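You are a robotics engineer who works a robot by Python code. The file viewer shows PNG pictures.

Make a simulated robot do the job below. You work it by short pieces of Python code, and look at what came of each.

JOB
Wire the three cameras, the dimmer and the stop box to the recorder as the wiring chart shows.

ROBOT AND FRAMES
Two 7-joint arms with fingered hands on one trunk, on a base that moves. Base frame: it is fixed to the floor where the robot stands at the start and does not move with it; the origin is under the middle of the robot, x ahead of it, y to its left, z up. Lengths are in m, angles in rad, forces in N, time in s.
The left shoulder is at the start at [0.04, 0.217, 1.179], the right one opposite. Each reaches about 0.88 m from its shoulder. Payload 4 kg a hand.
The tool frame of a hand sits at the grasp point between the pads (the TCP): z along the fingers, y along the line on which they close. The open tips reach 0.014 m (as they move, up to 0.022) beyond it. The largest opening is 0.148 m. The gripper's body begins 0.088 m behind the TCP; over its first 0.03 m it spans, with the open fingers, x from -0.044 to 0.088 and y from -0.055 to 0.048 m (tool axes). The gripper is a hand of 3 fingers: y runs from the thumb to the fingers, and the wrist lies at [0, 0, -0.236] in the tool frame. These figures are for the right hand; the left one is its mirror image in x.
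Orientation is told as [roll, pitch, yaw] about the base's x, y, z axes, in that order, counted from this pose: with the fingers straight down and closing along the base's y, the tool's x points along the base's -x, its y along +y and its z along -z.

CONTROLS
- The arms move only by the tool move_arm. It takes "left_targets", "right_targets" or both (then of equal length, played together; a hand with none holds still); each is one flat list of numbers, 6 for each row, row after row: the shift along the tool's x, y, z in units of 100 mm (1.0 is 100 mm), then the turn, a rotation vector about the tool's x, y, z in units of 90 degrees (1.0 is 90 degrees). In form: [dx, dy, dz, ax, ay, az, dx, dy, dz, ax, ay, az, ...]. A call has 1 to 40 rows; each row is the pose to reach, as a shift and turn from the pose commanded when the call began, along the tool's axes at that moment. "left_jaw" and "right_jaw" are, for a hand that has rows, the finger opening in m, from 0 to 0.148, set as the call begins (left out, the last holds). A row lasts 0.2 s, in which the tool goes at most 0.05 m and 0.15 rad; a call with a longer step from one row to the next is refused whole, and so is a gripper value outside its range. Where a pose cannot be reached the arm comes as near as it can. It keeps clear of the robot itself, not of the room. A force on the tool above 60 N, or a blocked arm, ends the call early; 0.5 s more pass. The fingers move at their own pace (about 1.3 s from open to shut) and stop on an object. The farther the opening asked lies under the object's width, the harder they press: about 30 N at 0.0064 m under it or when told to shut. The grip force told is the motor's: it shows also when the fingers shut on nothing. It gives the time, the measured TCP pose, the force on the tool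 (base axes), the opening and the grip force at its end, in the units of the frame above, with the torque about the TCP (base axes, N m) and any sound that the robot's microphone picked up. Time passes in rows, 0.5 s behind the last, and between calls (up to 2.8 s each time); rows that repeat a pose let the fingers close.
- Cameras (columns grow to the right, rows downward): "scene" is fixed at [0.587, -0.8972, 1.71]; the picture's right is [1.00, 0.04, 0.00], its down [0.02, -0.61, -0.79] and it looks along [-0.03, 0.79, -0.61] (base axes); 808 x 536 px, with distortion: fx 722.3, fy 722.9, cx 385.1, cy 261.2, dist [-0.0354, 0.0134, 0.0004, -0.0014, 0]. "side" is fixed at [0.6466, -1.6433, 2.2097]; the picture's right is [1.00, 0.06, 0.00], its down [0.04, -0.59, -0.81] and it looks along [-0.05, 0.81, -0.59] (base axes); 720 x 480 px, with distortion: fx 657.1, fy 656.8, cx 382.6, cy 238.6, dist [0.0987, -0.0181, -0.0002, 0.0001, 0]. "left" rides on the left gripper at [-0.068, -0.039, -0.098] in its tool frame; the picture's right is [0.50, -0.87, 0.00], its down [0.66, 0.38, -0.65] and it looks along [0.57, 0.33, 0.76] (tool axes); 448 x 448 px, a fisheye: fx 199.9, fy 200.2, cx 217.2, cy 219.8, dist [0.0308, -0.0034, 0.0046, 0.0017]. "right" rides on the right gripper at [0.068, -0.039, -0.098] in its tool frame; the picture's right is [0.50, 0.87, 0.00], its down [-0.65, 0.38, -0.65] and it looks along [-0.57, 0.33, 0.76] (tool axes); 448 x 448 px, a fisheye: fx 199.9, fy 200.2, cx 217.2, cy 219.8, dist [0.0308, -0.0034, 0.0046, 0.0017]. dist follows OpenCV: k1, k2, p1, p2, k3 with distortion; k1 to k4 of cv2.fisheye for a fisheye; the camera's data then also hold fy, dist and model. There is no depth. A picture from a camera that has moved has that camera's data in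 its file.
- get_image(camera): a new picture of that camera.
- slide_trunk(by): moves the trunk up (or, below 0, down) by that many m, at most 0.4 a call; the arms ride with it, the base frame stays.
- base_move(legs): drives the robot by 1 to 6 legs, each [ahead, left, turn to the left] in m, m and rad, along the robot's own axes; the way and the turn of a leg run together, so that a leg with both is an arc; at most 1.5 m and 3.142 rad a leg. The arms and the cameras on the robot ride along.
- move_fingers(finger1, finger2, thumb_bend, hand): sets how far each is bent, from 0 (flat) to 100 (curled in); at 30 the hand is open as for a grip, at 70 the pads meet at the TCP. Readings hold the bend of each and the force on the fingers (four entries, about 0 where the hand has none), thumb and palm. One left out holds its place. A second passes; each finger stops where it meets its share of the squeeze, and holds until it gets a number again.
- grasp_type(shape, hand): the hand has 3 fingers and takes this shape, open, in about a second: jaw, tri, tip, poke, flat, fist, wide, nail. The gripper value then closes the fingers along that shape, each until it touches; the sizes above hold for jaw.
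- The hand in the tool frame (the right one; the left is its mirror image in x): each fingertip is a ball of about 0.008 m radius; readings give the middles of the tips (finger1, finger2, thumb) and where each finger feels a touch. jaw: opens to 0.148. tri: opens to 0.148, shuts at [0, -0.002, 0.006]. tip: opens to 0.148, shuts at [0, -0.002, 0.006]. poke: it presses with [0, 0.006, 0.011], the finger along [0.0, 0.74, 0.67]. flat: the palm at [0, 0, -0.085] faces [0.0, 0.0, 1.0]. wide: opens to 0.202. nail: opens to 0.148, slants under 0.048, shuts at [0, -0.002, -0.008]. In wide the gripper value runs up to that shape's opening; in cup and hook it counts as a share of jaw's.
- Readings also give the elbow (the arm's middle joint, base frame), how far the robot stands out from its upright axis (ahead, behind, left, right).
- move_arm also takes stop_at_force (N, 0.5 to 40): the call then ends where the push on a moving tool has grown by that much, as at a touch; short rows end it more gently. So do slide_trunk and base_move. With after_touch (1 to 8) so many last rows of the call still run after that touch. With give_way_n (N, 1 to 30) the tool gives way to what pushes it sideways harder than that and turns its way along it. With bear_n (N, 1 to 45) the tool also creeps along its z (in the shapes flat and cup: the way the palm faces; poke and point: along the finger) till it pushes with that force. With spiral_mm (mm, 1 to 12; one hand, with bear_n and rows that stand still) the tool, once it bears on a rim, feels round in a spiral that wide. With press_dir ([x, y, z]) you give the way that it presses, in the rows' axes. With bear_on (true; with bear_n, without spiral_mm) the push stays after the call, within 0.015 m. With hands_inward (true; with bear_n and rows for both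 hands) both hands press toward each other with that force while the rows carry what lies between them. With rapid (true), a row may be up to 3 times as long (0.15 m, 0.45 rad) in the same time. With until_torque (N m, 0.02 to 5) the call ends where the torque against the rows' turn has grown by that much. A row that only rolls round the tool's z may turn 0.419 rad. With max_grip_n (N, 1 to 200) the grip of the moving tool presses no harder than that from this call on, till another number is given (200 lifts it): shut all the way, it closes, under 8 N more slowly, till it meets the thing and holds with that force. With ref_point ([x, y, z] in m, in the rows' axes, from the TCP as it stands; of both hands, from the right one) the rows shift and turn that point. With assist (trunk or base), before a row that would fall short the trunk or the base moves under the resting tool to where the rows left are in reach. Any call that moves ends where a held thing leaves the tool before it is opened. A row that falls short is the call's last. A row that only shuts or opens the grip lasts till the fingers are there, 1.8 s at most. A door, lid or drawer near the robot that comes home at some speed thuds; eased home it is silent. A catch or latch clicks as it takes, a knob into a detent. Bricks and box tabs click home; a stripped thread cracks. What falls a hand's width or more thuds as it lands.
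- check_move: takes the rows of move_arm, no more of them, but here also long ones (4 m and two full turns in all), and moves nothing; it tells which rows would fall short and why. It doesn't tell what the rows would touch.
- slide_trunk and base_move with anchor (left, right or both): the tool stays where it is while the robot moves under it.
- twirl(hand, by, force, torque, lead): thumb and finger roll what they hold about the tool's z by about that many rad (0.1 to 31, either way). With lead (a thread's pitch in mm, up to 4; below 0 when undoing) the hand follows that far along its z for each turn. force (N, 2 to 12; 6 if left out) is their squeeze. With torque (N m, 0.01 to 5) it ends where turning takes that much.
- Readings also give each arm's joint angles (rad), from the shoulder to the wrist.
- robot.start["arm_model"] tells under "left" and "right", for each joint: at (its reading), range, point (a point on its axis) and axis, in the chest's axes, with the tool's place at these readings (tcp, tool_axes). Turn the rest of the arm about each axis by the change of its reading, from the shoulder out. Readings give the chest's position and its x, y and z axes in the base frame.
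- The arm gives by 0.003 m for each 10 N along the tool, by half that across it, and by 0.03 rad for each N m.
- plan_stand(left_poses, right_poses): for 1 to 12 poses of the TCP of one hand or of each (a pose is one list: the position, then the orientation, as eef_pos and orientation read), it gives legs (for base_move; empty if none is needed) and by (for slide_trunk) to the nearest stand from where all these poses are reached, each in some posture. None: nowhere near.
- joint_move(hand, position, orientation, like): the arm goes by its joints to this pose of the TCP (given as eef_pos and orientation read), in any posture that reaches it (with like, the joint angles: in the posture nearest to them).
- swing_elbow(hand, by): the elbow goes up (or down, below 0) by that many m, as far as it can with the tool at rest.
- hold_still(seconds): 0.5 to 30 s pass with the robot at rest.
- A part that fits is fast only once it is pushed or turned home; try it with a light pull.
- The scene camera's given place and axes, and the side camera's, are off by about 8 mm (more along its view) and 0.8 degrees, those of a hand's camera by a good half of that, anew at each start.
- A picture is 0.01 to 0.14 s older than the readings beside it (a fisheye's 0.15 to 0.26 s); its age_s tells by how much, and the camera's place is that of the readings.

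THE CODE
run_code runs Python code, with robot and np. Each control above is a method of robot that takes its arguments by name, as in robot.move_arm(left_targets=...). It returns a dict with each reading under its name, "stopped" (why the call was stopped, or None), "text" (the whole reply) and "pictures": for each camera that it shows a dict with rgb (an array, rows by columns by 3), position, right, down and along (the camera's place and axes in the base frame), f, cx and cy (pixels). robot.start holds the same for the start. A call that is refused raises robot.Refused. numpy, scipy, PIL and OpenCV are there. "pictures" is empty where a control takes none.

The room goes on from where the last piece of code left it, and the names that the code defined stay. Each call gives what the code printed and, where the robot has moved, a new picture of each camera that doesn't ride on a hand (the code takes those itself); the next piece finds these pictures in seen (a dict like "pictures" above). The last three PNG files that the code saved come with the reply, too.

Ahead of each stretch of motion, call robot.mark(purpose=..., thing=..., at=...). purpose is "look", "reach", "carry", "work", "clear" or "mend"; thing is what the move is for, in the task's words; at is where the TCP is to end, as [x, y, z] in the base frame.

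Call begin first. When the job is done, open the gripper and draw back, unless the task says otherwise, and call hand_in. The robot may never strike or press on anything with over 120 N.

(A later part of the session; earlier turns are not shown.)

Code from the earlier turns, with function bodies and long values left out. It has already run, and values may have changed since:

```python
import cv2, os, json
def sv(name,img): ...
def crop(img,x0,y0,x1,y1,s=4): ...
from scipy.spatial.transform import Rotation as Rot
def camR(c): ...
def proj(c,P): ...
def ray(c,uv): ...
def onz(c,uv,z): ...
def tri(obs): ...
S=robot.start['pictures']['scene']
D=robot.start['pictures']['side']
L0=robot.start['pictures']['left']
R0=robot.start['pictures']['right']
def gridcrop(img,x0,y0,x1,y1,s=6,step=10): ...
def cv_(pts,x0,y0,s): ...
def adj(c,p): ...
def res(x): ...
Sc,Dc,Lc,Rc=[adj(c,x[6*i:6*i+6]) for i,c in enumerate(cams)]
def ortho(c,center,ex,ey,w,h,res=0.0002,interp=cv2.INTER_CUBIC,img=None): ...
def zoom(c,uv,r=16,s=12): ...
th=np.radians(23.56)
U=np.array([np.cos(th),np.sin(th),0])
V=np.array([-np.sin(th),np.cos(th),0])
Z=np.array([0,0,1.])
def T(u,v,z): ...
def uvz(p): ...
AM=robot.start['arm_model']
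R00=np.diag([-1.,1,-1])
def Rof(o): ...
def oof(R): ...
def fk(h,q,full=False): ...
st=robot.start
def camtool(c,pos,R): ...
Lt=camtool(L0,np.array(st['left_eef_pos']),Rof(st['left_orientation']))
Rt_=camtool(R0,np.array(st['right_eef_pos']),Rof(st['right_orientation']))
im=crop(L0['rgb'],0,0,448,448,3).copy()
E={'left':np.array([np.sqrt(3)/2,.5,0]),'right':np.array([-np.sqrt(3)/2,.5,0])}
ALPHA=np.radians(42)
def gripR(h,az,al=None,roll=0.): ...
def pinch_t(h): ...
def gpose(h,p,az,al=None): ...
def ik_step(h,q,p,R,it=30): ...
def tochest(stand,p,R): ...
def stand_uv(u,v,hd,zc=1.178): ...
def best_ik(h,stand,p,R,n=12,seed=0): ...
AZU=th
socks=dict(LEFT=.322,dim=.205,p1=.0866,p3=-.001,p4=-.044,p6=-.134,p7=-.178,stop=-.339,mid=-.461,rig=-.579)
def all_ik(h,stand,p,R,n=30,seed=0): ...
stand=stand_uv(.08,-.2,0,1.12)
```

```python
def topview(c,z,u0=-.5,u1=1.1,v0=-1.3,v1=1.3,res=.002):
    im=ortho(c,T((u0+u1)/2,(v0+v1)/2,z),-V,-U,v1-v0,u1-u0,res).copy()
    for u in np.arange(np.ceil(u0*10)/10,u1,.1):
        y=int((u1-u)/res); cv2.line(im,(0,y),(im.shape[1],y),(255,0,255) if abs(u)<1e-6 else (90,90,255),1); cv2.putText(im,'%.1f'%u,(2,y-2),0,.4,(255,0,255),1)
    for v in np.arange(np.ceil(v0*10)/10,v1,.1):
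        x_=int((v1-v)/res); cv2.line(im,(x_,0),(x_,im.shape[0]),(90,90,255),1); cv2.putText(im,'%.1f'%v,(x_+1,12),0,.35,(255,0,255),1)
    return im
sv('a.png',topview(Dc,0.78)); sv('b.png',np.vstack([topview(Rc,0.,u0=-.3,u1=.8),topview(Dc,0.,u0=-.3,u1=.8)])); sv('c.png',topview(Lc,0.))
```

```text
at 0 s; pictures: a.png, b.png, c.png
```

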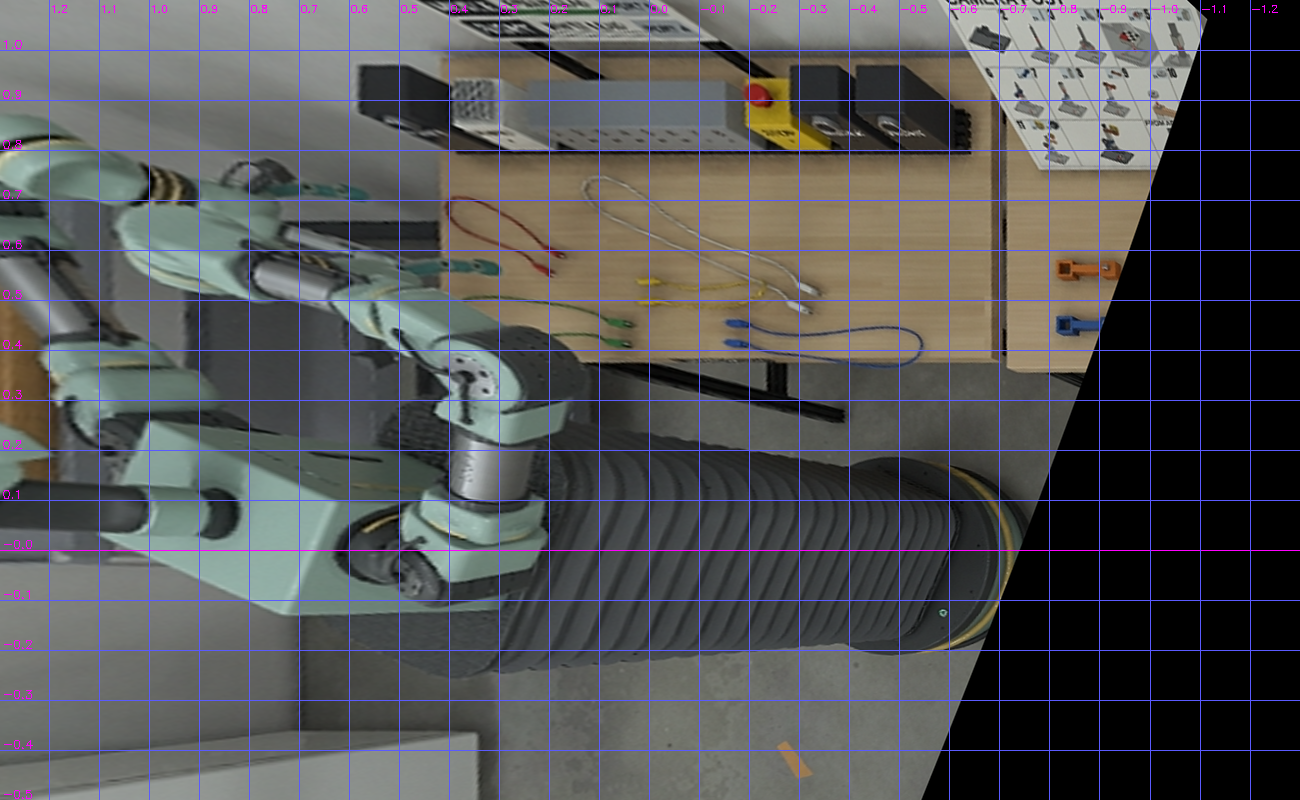

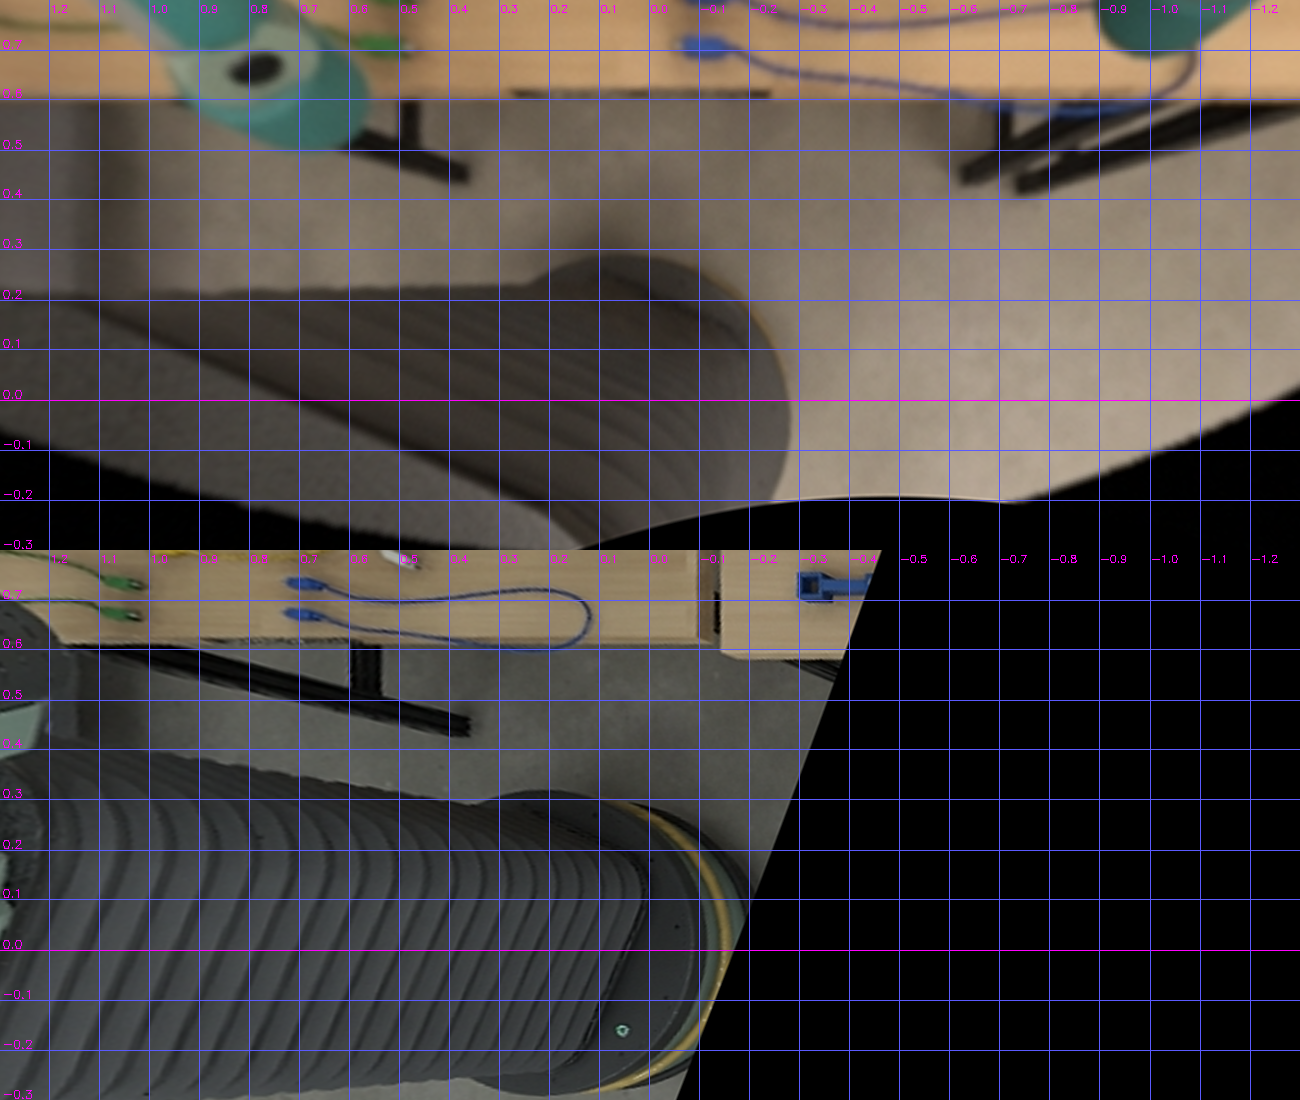

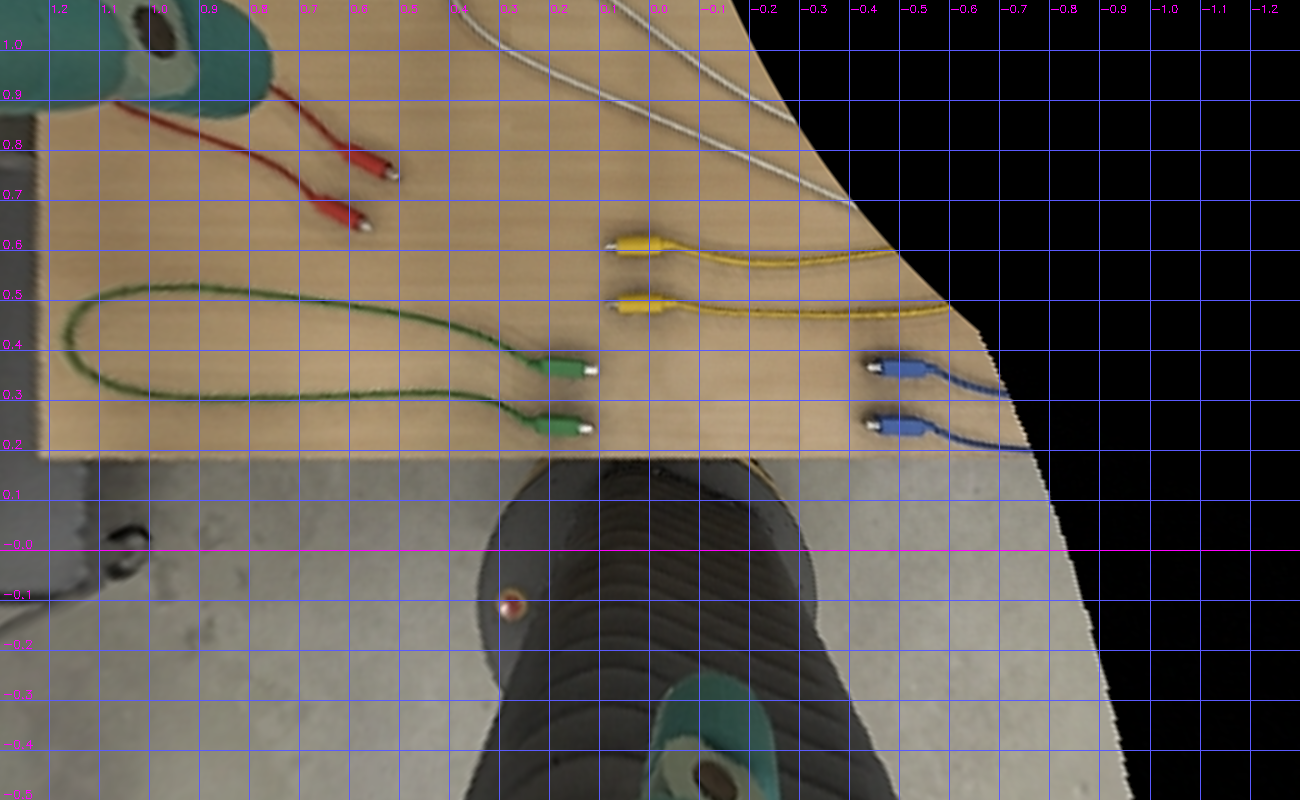

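```python
def sim_path(h,stand,wps,q0=None,sgn=-1,verbose=True):
    # wps: (u,v,z,az_deg)
    def pose(w): return gpose(h,T(*w[:3]),AZU+np.radians(w[3]))
    if q0 is None:
        o=[a for a in all_ik(h,stand,*pose(wps[0]),n=14) if a[1][5]*sgn>0]
        if not o: print('no start'); return None
        q0=o[0][1]
    q=q0; rg=np.array(AM[h]['range']); out=[q]; worst=0; mm=9; m6=9
    for a,b in zip(wps[:-1],wps[1:]):
        for s in np.linspace(0,1,14)[1:]:
            w=np.array(a)*(1-s)+np.array(b)*s
            q,e=ik_step(h,q,*tochest(stand,*pose(w)),20); worst=max(worst,e)
            mm=min(mm,np.min(np.minimum(q-rg[:,0],rg[:,1]-q))); m6=min(m6,abs(q[5]))
        out.append(q)
    if verbose:
        print('worst %.4f margin %.2f min|q6| %.2f'%(worst,mm,m6))
        for o in out: print('   ',o.round(2))
    return out
W=[(.58,-.2,.92,-115),(.52,-.32,.789,-115),(.76,-.044,.835,0),(.483,-.304,.789,-115),(.765,-.579,.835,0)]
for s_ in [(.09,-.52,th,1.178),(.09,-.52,th,1.10),(.09,-.45,th-.25,1.13),(.09,-.42,0,1.178)]:
    print(s_); sim_path('left',stand_uv(*s_),W)
```

```text
(0.09, -0.52, np.float64(0.411199571769864), 1.178)
worst 0.0002 margin 0.06 min|q6| 0.72
    [ 1.29  0.9  -1.28  1.1   2.84 -2.14 -2.08]
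    [ 0.91  0.84 -1.16  1.47  2.39 -1.65 -2.11]
    [ 1.07  0.98 -1.25  1.21  1.34 -0.79 -0.52]
    [ 0.84  0.94 -1.13  1.62  2.37 -1.6  -2.11]
    [ 1.03 -0.06 -1.14  1.13  0.72 -1.58  0.48]
(0.09, -0.52, np.float64(0.411199571769864), 1.1)
no start
(0.09, -0.45, np.float64(0.161199571769864), 1.13)
worst 0.0001 margin 0.07 min|q6| 0.57
    [ 1.31  1.28 -1.31  1.54  2.83 -1.87 -1.97]
    [ 1.    1.15 -1.33  1.84  2.36 -1.27 -2.02]
    [ 1.05  1.37 -1.3   1.65  1.16 -0.88 -0.01]
    [ 0.96  1.24 -1.35  1.97  2.32 -1.2  -2.04]
    [ 1.21  0.14 -1.31  1.29  1.01 -1.79  0.85]
(0.09, -0.42, 0, 1.178)
worst 0.0002 margin 0.17 min|q6| 0.21
    [ 1.03  1.49 -1.22  1.68  2.72 -1.59 -2.14]
    [ 0.82  1.26 -1.34  1.88  2.25 -1.01 -2.14]
    [ 0.8   1.52 -1.3   1.74  0.86 -0.72  0.33]
    [ 0.71  1.34 -1.3   2.    2.19 -0.93 -2.14]
    [ 1.    0.21 -1.08  1.31  0.82 -1.85  0.82]
at 0 s; pictures: none, as the robot has not moved
```

```python
LOG=[]; PICS=[]; last=dict(robot.start)
def upd(r,show=True,h=None):
    global last
    last.update({k:v for k,v in r.items() if k!='pictures'}); LOG.append({k:v for k,v in r.items() if k!='pictures'})
    if show:
        for hh in ([h] if h else ['left','right']):
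            p=np.array(last[hh+'_eef_pos'])
            print('t',last['clock'],hh,'uvz',uvz(p),'F',uvz(last[hh+'_contact_force']).round(1),'w',last[hh+'_grip_width'],'gf',last[hh+'_gripper_force'],'q',np.round(last[hh+'_joint angles'],2))
        if r.get('stopped'): print('STOPPED:',r['stopped'])
        for k in r:
            if 'sound' in k: print(k,r[k])
    return r
def pose(h): return np.array(last[h+'_eef_pos']),Rof(last[h+'_orientation'])
def snap(h,tag=''):
    c=robot.get_image(camera=h)['pictures'][h]; c=dict(c); c['tag']=tag; c['hand']=h
    if h in('left','right'):
        c['tcp'],c['R']=pose(h); c['tips']=np.array(last[h+'_fingertips'])
    PICS.append(c); return c
for h_,c in(('left',L0),('right',R0)):
    c=dict(c); c['tag']='start'; c['hand']=h_; c['tcp'],c['R']=pose(h_); c['tips']=np.array(last[h_+'_fingertips']); PICS.append(c)
def drive(u,v,hd,**kw):
    x_,y_,h0=last['robot x, y, heading']; d=T(u,v,0)[:2]-np.array([x_,y_]); ps=hd-h0; a=h0+ps/2
    k=1 if abs(ps)<1e-4 else (ps/2)/np.sin(ps/2)
    leg=[float(k*(np.cos(a)*d[0]+np.sin(a)*d[1])),float(k*(-np.sin(a)*d[0]+np.cos(a)*d[1])),float(ps)]
    r=upd(robot.base_move(legs=[leg],**kw)); b=last['robot x, y, heading']; print('base',uvz([b[0],b[1],0])[:2],b[2]); return r
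robot.mark(purpose='reach',thing='white lead plug',at=T(.523,-.315,.79).round(3).tolist())
r=drive(.09,-.46,.08)
print(r['text'])
l1=snap('left','stand1'); r1=snap('right','stand1')
for c in (l1,r1):
    t=camtool(c,c['tcp'],c['R']); print({k:t[k] for k in('position','right','down','along')})
sv('l.png',crop(l1['rgb'],0,0,448,448,3)); sv('r.png',crop(r1['rgb'],0,0,448,448,3))
```

```text
t 3.3 left uvz [ 0.5342 -0.3652  1.1032] F [ 0.2 -0.4 -0.3] w 0.1482 gf 0.1 q [ 1.88  0.87 -1.4   2.09 -2.01  2.28 -1.11]
t 3.3 right uvz [ 0.4253 -0.6401  1.1445] F [-1.   0.8  0.8] w 0.1478 gf 0.0 q [ 1.89  0.41 -1.27  1.95 -1.98  2.33  2.36]
base [ 0.0877 -0.4528] 0.078
clock: 3.3
left_eef_pos: [0.6356, -0.1212, 1.1032]
left_orientation: [-0.002, 0.0, 0.081]
left_contact_force: [0.3, -0.3, -0.3]
left_torque: [0.0, 0.02, 0.01]
left_grip_width: 0.1482
left_gripper_force: 0.1
left_shape: jaw
left_bend: [30.0, 30.0, 30.0]
left_finger forces: [0.0, 0.0, 0.0, 0.1, 0.1, 0.0]
left_fingertips: [[-0.0713, 0.0405, 0.0062], [0.0705, 0.0413, 0.0064], [-0.0002, -0.0817, 0.006]]
left_joint angles: [1.883, 0.869, -1.403, 2.091, -2.014, 2.279, -1.114]
left_elbow: [0.5101, 0.1176, 1.2655]
right_eef_pos: [0.6457, -0.4167, 1.1445]
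right_orientation: [0.0, 0.004, 0.081]
right_contact_force: [-1.2, 0.3, 0.8]
right_torque: [0.0, 0.0, 0.02]
right_grip_width: 0.1478
right_gripper_force: 0.0
right_shape: jaw
right_bend: [30.0, 30.0, 30.0]
right_finger forces: [0.0, 0.0, 0.1, 0.1, 0.0, 0.0]
right_fingertips: [[0.0718, 0.0406, 0.0057], [-0.0711, 0.041, 0.0061], [0.0001, -0.0813, 0.0057]]
right_joint angles: [1.892, 0.408, -1.272, 1.953, -1.983, 2.325, 2.363]
right_elbow: [0.6578, -0.6845, 1.2955]
trunk travel left (down, up): [-0.35, 0.156]
robot x, y, heading: [0.2614, -0.38, 0.078]
stands out: [0.487, 0.276, 0.545, 0.402]
chest position: [0.2695, -0.3797, 1.1791]
chest axes: [[0.9966, 0.0823, -0.0049], [-0.0823, 0.9966, 0.0001], [0.0049, 0.0003, 1.0]]
{'position': array([-0.0686, -0.0387, -0.0963]), 'right': array([ 0.4991, -0.8666, -0.0025]), 'down': array([ 0.6526,  0.3777, -0.657 ]), 'along': array([0.5701, 0.3262, 0.754 ])}
{'position': array([ 0.0681, -0.0416, -0.0957]), 'right': array([0.501 , 0.8654, 0.0014]), 'down': array([-0.6533,  0.3794, -0.6552]), 'along': array([-0.5676,  0.3274,  0.7555])}
at 3 s; pictures: scene, side, l.png, r.png
```

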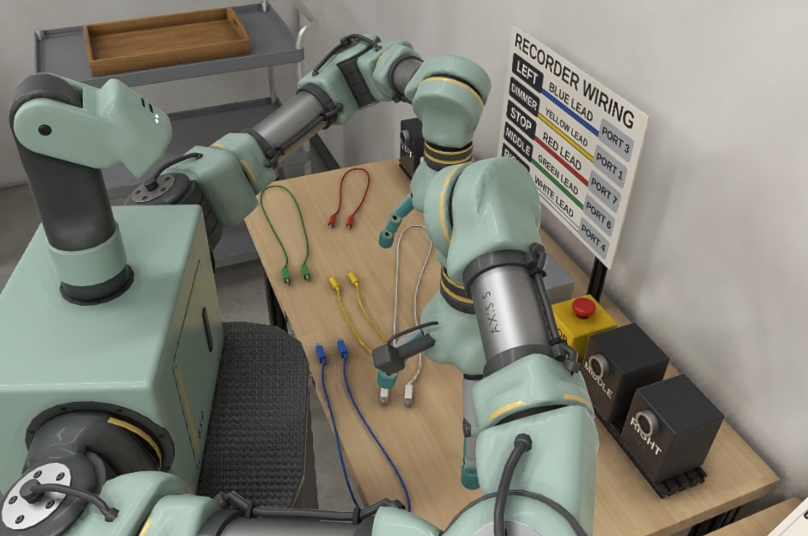

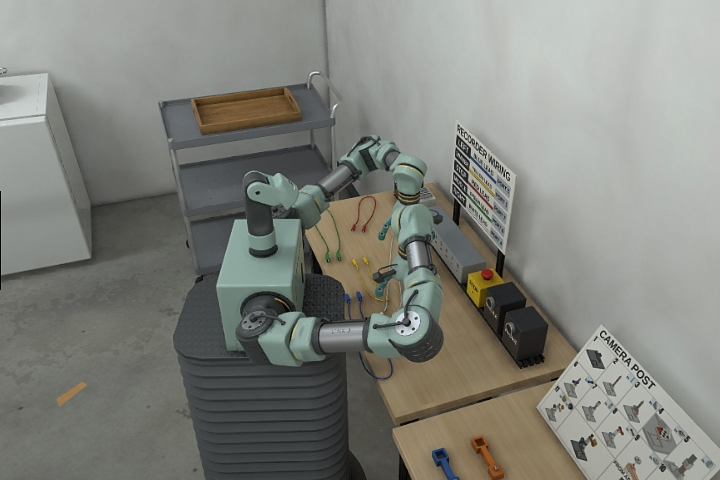

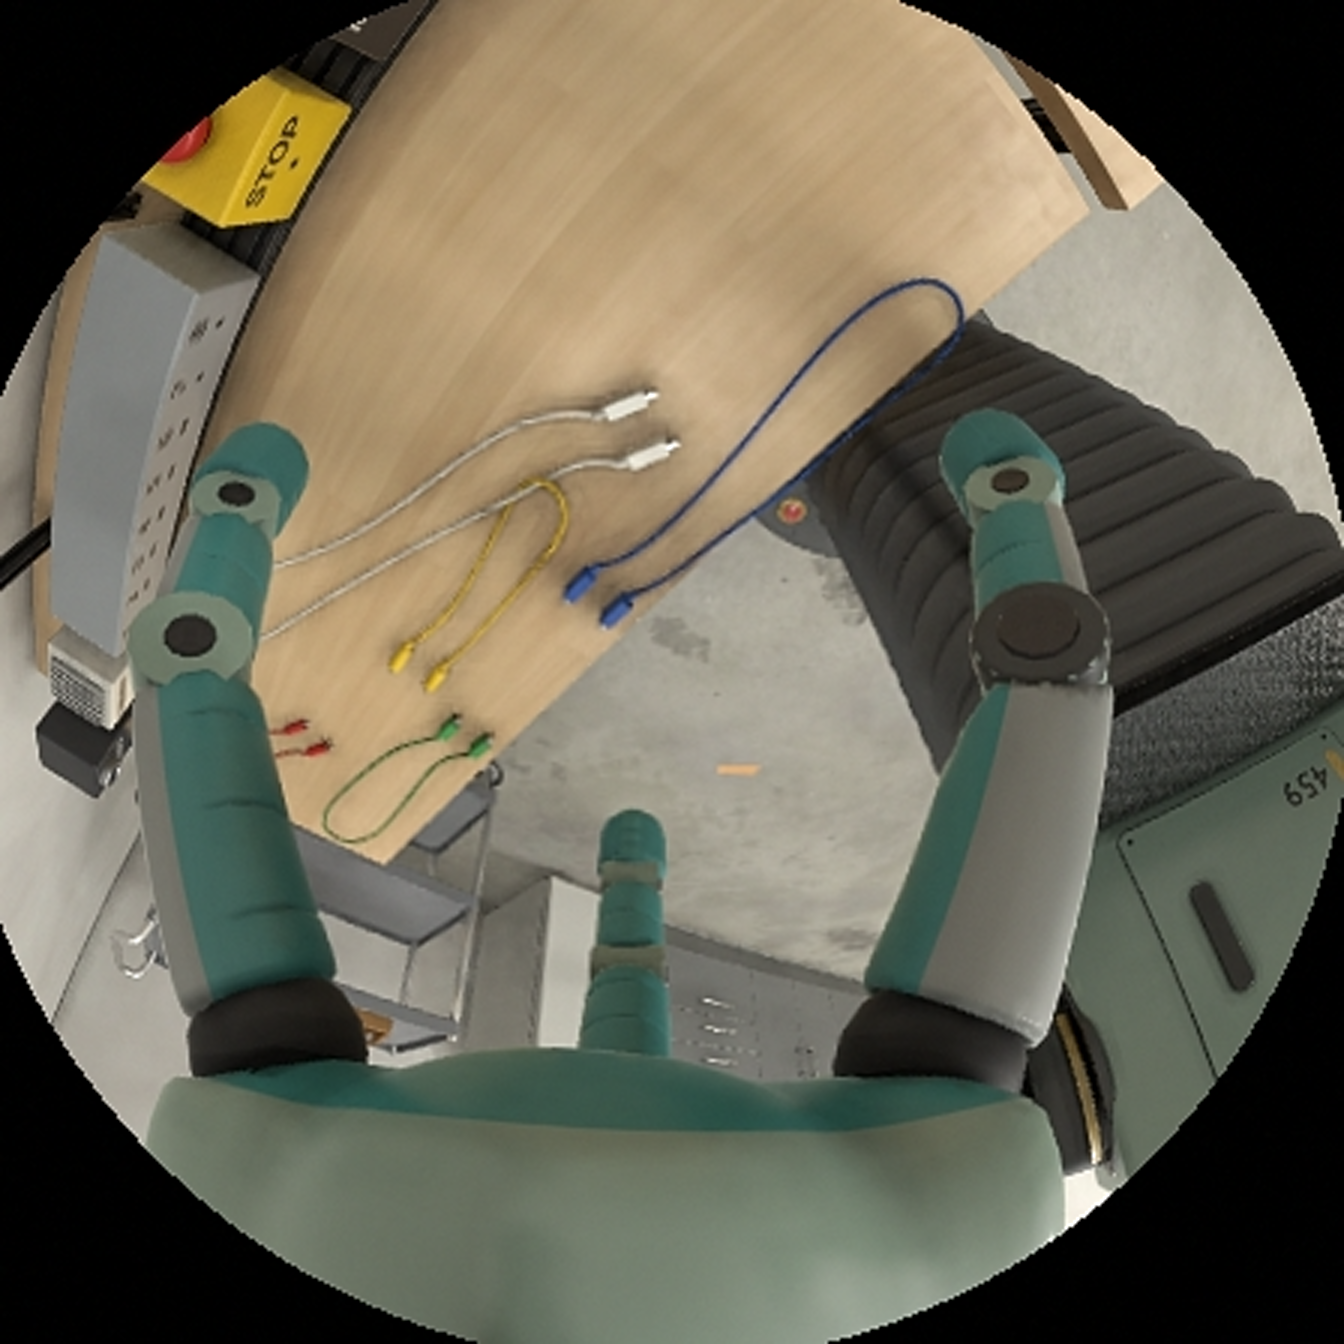

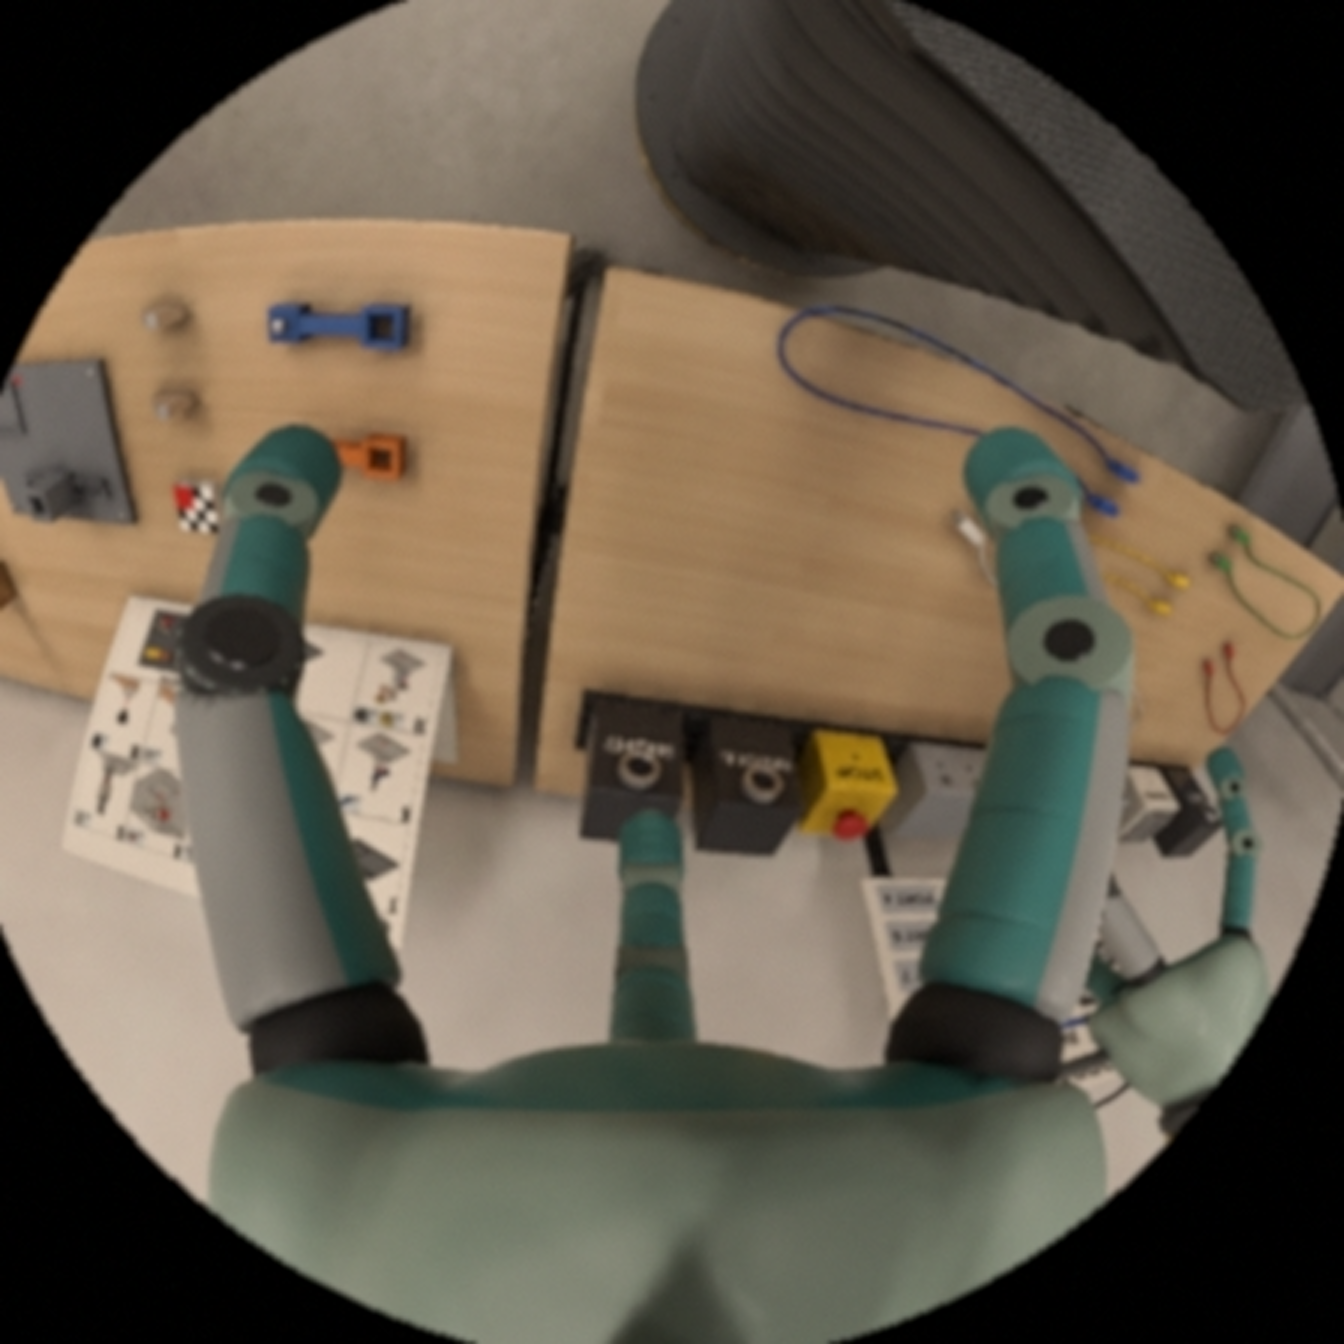

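```python
sv('a.png',gridcrop(l1['rgb'],150,115,240,215,12))
b=last['robot x, y, heading']; stand=(b[0],b[1],b[2],1.178)
# candidate parking poses for right hand (robot frame)
def robot2base(p): b=last['robot x, y, heading']; return Rot.from_euler('z',b[2]).apply(p)+np.array([b[0],b[1],0])
for p,az in [((.33,-.42,1.0),60),((.35,-.40,1.0),30),((.30,-.45,.98),45)]:
    pb=robot2base(np.array(p)); R=gripR('right',b[2]+np.radians(az))
    o=[a for a in all_ik('right',stand,pb,R,n=16) if a[1][5]<0]
    print(uvz(pb),[(round(a[0],2),a[1].round(2)) for a in o[:2]])
pL,RL=gpose('left',T(.545,-.27,.90),AZU+np.radians(-115))
o=[a for a in all_ik('left',stand,pL,RL,n=16) if a[1][5]<0]
print([(round(a[0],2),a[1].round(2)) for a in o[:4]])
qL=o[0][1]
q0=np.array(last['left_joint angles'])
for s in np.linspace(0,1,11):
    t,Rr=fk('left',q0*(1-s)+qL*s); print(uvz(robot2base(t+[0,0,1.178])).round(2))
```

```text
[ 0.2622 -0.9576  1.    ] [(np.float64(0.3), array([ 1.36,  1.83, -1.43,  2.01,  2.56, -1.24, -1.76])), (np.float64(0.24), array([ 1.01,  1.85, -1.18,  2.01,  2.62, -1.13, -1.89]))]
[ 0.2876 -0.9453  1.    ] [(np.float64(0.17), array([ 0.5 ,  2.04, -0.91,  2.34,  1.91, -0.37, -1.19])), (np.float64(0.17), array([ 1.7 ,  1.89, -1.68,  2.34,  1.89, -1.03, -0.86]))]
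[ 0.224  -0.9762  0.98  ] [(np.float64(0.4), array([ 1.27,  2.  , -1.49,  2.11,  2.44, -0.96, -1.76])), (np.float64(0.34), array([ 1.04,  2.01, -1.37,  2.11,  2.52, -0.85, -1.9 ]))]
[(np.float64(0.32), array([ 0.69,  1.32, -0.8 ,  1.81,  2.54, -1.59, -1.94])), (np.float64(0.28), array([ 1.02,  1.36, -1.22,  1.81,  2.58, -1.46, -2.05])), (np.float64(0.02), array([-0.85,  2.37, -0.16,  1.81, -2.64, -0.97,  2.98]))]
[ 0.52 -0.36  1.11]
[ 0.47 -0.41  1.1 ]
[ 0.44 -0.46  1.15]
[ 0.45 -0.5   1.22]
[ 0.52 -0.5   1.28]
[ 0.63 -0.48  1.29]
[ 0.73 -0.44  1.22]
[ 0.77 -0.38  1.11]
[ 0.74 -0.34  0.99]
[ 0.65 -0.3   0.92]
[ 0.54 -0.27  0.91]
at 3 s; pictures: a.png
```

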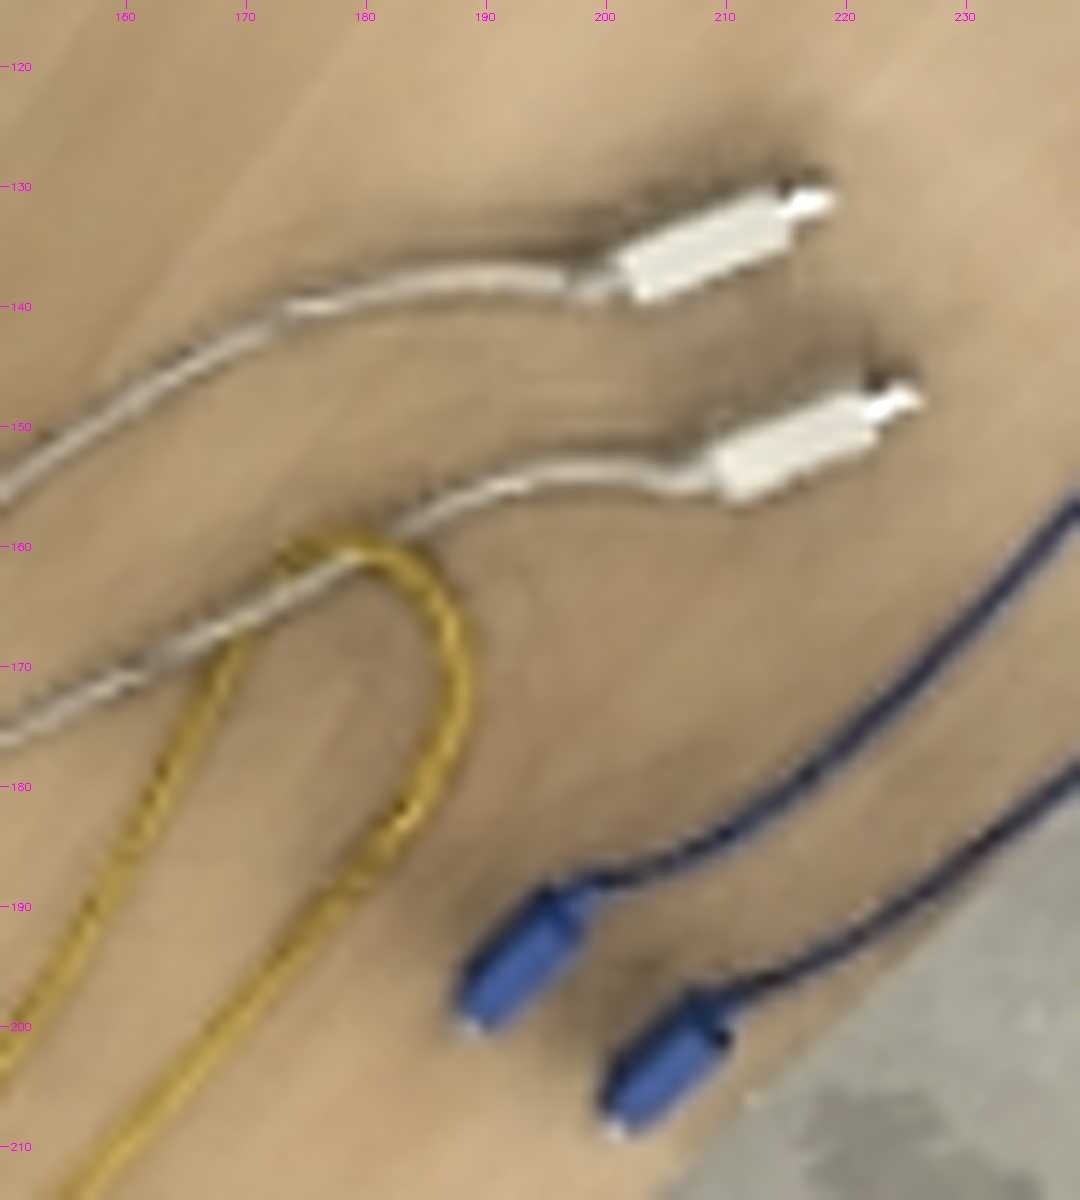

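```python
a=ortho(Sc,T(.786,-.07,.84),-V,-Z,.4,.08,.00027)
b_=ortho(Sc,T(.786,-.46,.85),-V,-Z,.4,.14,.00027)
c_=ortho(l1,T(.786,-.2,.84),-V,-Z,.4,.1,.00027)
sv('a.png',np.vstack([a,b_,c_]))
```

```text
at 3 s; pictures: a.png
```

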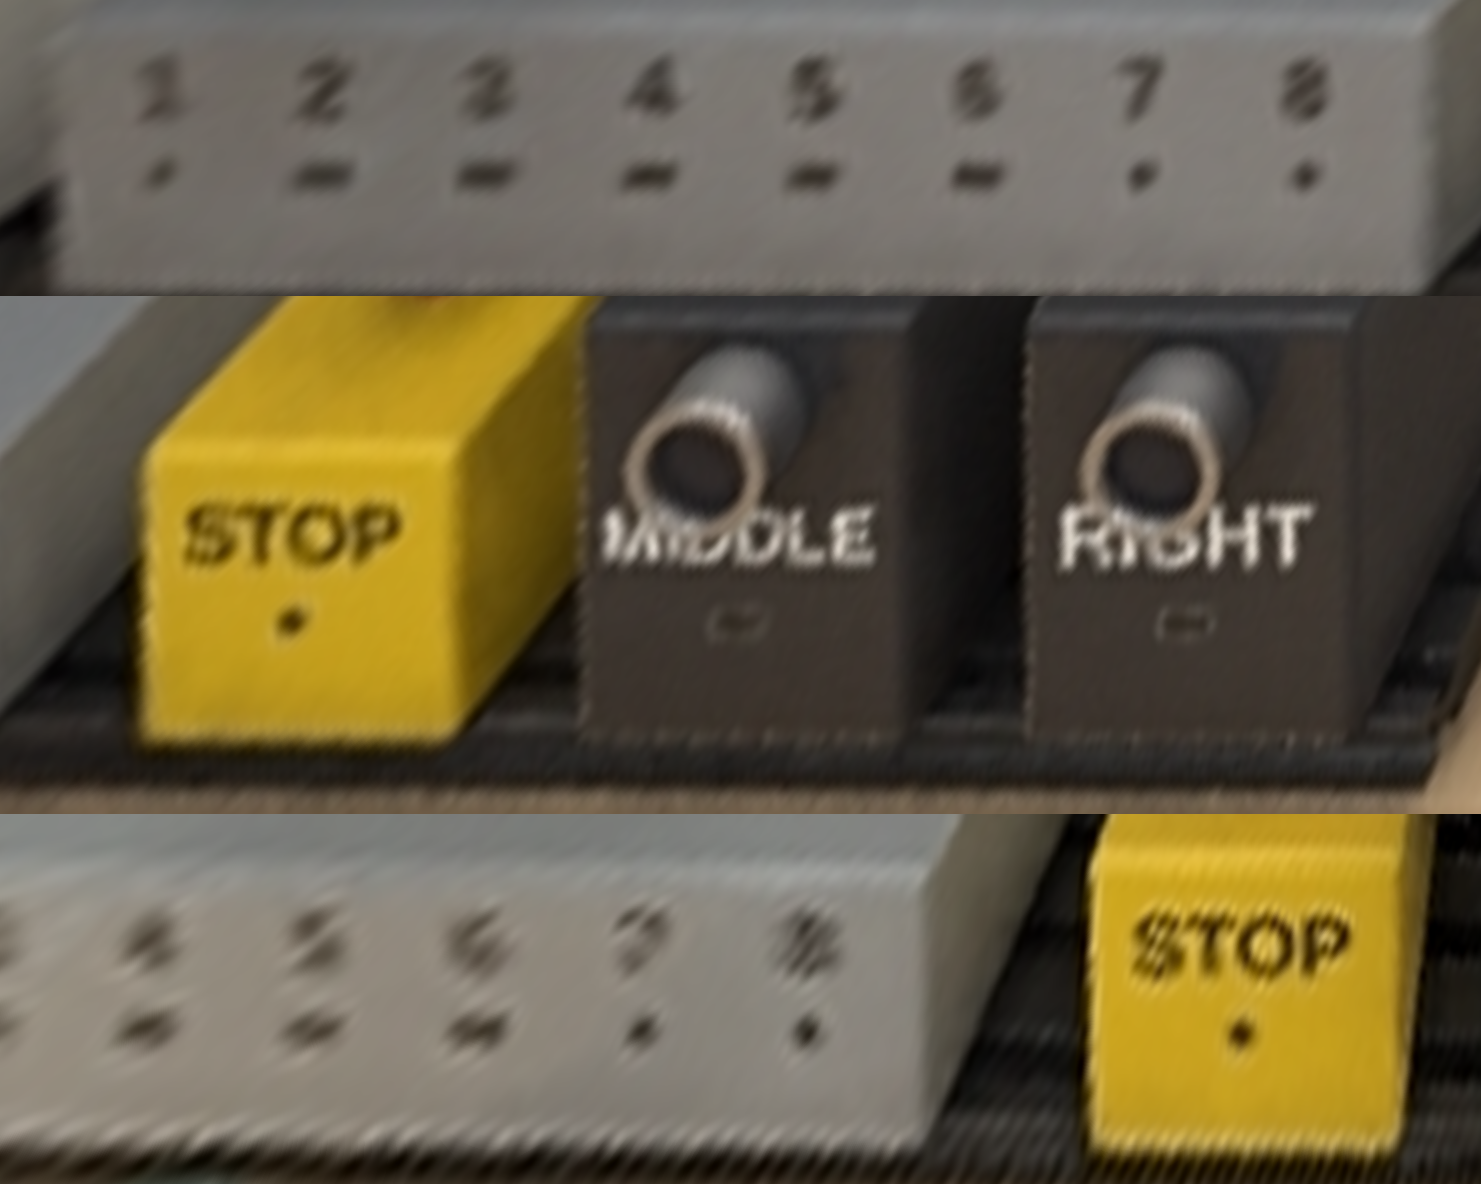

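```python
def jmove(h,p,R,like=None):
    kw=dict(hand=h,position=[float(a) for a in p],orientation=[float(a) for a in oof(R)])
    if like is not None: kw['like']=[float(a) for a in like]
    return upd(robot.joint_move(**kw),h=h)
b=last['robot x, y, heading']
pb=robot2base(np.array((.33,-.42,1.03))); R=gripR('right',b[2]+np.radians(55))
robot.mark(purpose='clear',thing='right hand, out of the way of the white lead',at=pb.round(3).tolist())
try:
    r=jmove('right',pb,R,[1.36,1.83,-1.43,2.01,2.45,-1.2,-1.7]); print(r['text'])
except robot.Refused as e: print('refused',e)
```

```text
t 11.0 right uvz [ 0.2611 -0.9567  1.0289] F [-0.1  0.6  0.3] w 0.1478 gf 0.0 q [ 1.36  1.9  -1.34  2.08  2.55 -1.25 -1.62]
clock: 11.0
left_eef_pos: [0.635, -0.1201, 1.1036]
left_orientation: [0.0, 0.0, 0.081]
left_contact_force: [0.8, -1.3, 0.3]
left_torque: [0.03, 0.01, 0.01]
left_grip_width: 0.1482
left_gripper_force: 0.1
left_shape: jaw
left_bend: [30.0, 30.0, 30.0]
left_finger forces: [0.0, 0.1, 0.0, 0.0, 0.1, 0.1]
left_fingertips: [[-0.0713, 0.0405, 0.0062], [0.0705, 0.0413, 0.0064], [-0.0002, -0.0817, 0.006]]
left_joint angles: [1.876, 0.867, -1.401, 2.086, -2.021, 2.281, -1.117]
left_elbow: [0.5088, 0.1197, 1.2656]
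right_eef_pos: [0.6217, -0.7726, 1.0289]
right_orientation: [0.427, -0.617, 0.372]
right_contact_force: [-0.3, 0.5, 0.3]
right_torque: [0.02, 0.0, 0.0]
right_grip_width: 0.1478
right_gripper_force: 0.0
right_shape: jaw
right_bend: [30.0, 30.0, 30.0]
right_finger forces: [0.0, 0.0, 0.0, 0.0, 0.0, 0.0]
right_fingertips: [[0.0718, 0.0406, 0.0057], [-0.0711, 0.041, 0.0061], [0.0001, -0.0813, 0.0057]]
right_joint angles: [1.363, 1.901, -1.342, 2.079, 2.553, -1.251, -1.618]
right_elbow: [0.2618, -0.953, 1.2066]
trunk travel left (down, up): [-0.35, 0.156]
robot x, y, heading: [0.2614, -0.3799, 0.078]
stands out: [0.486, 0.276, 0.543, 0.642]
chest position: [0.2675, -0.3805, 1.1787]
chest axes: [[0.9966, 0.0824, -0.0027], [-0.0824, 0.9966, 0.0009], [0.0028, -0.0007, 1.0]]
at 11 s; pictures: scene, side
```

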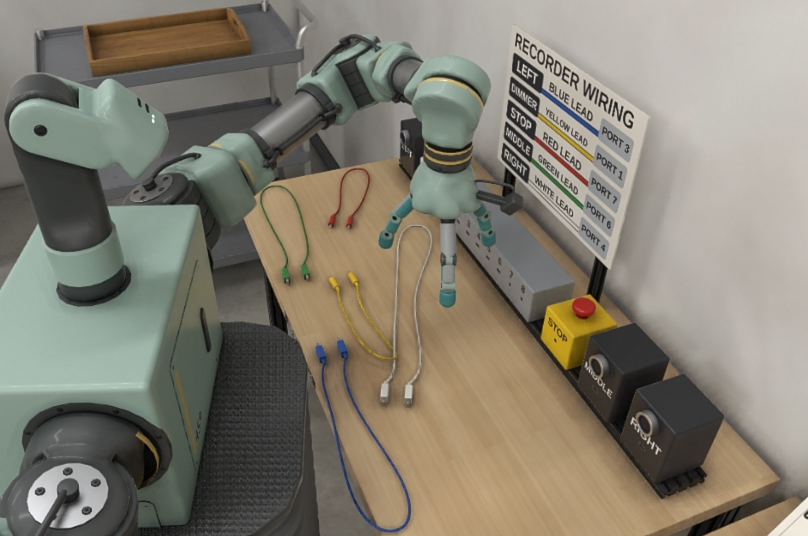

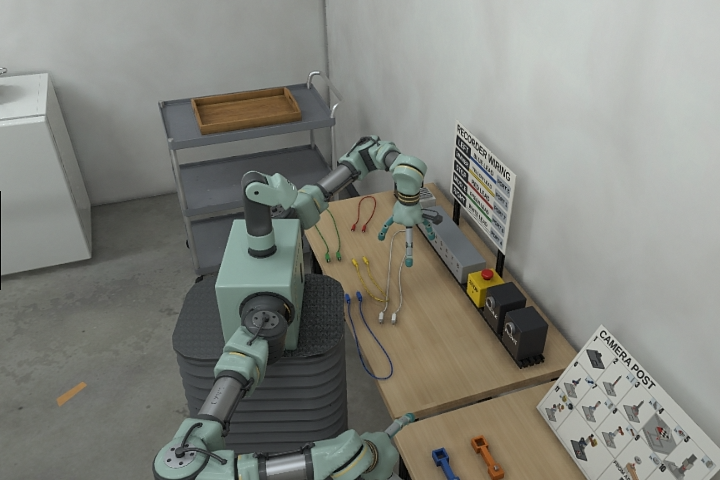

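```python
def fingers(h,**kw):
    r=upd(robot.move_fingers(hand=h,**kw),show=False); tips(h); return r
def tips(h):
    t=np.array(last[h+'_fingertips'])
    print('bend',last[h+'_bend'],'rho',np.hypot(t[:,0],t[:,1]).round(4),'z',t[:,2],'ff',last[h+'_finger forces'],'w',last[h+'_grip_width'],'gf',last[h+'_gripper_force'],{k:v for k,v in last.items() if 'touch' in k})
robot.mark(purpose='reach',thing='white lead plug',at=T(.523,-.315,.79).round(3).tolist())
r=fingers('left',finger1=58,thumb_bend=58,finger2=0); print(r['text'])
c=snap('left','shape'); sv('l.png',crop(c['rgb'],0,0,448,448,2))
```

```text
bend [57.0, 0.0, 57.0] rho [0.0319 0.1127 0.0326] z [ 0.0061 -0.0141  0.0058] ff [0.1, 0.1, 0.0, 0.1, 0.0, 0.0] w 0.0408 gf 0.1 {}
clock: 13.1
left_eef_pos: [0.6331, -0.1198, 1.104]
left_orientation: [0.0, 0.0, 0.081]
left_contact_force: [-0.6, -0.8, 0.5]
left_mean force: [-0.11, -0.1, 0.13]
left_torque: [-0.01, 0.02, -0.04]
left_grip_width: 0.0408
left_gripper_force: 0.1
left_shape: fingers
left_bend: [57.0, 0.0, 57.0]
left_finger forces: [0.1, 0.1, 0.0, 0.1, 0.0, 0.0]
left_fingertips: [[-0.0279, 0.0155, 0.0061], [0.098, 0.0557, -0.0141], [0.0, -0.0326, 0.0058]]
left_joint angles: [1.88, 0.871, -1.401, 2.087, -2.019, 2.283, -1.121]
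left_elbow: [0.5072, 0.1183, 1.2639]
right_eef_pos: [0.6214, -0.7726, 1.0291]
right_orientation: [0.428, -0.618, 0.373]
right_contact_force: [0.3, -0.2, -0.6]
right_mean force: [0.01, 0.05, -0.05]
right_torque: [0.03, 0.01, -0.01]
right_grip_width: 0.1478
right_gripper_force: 0.1
right_shape: jaw
right_bend: [30.0, 30.0, 30.0]
right_finger forces: [0.0, 0.0, 0.0, 0.0, 0.1, 0.0]
right_fingertips: [[0.0718, 0.0406, 0.0057], [-0.0711, 0.041, 0.0061], [0.0001, -0.0813, 0.0057]]
right_joint angles: [1.363, 1.901, -1.342, 2.079, 2.553, -1.251, -1.618]
right_elbow: [0.2618, -0.953, 1.2066]
trunk travel left (down, up): [-0.35, 0.156]
robot x, y, heading: [0.2614, -0.3799, 0.078]
stands out: [0.485, 0.276, 0.544, 0.642]
chest position: [0.2674, -0.3805, 1.1787]
chest axes: [[0.9966, 0.0824, -0.0026], [-0.0824, 0.9966, 0.0009], [0.0027, -0.0007, 1.0]]
at 13 s; pictures: scene, side, l.png
```

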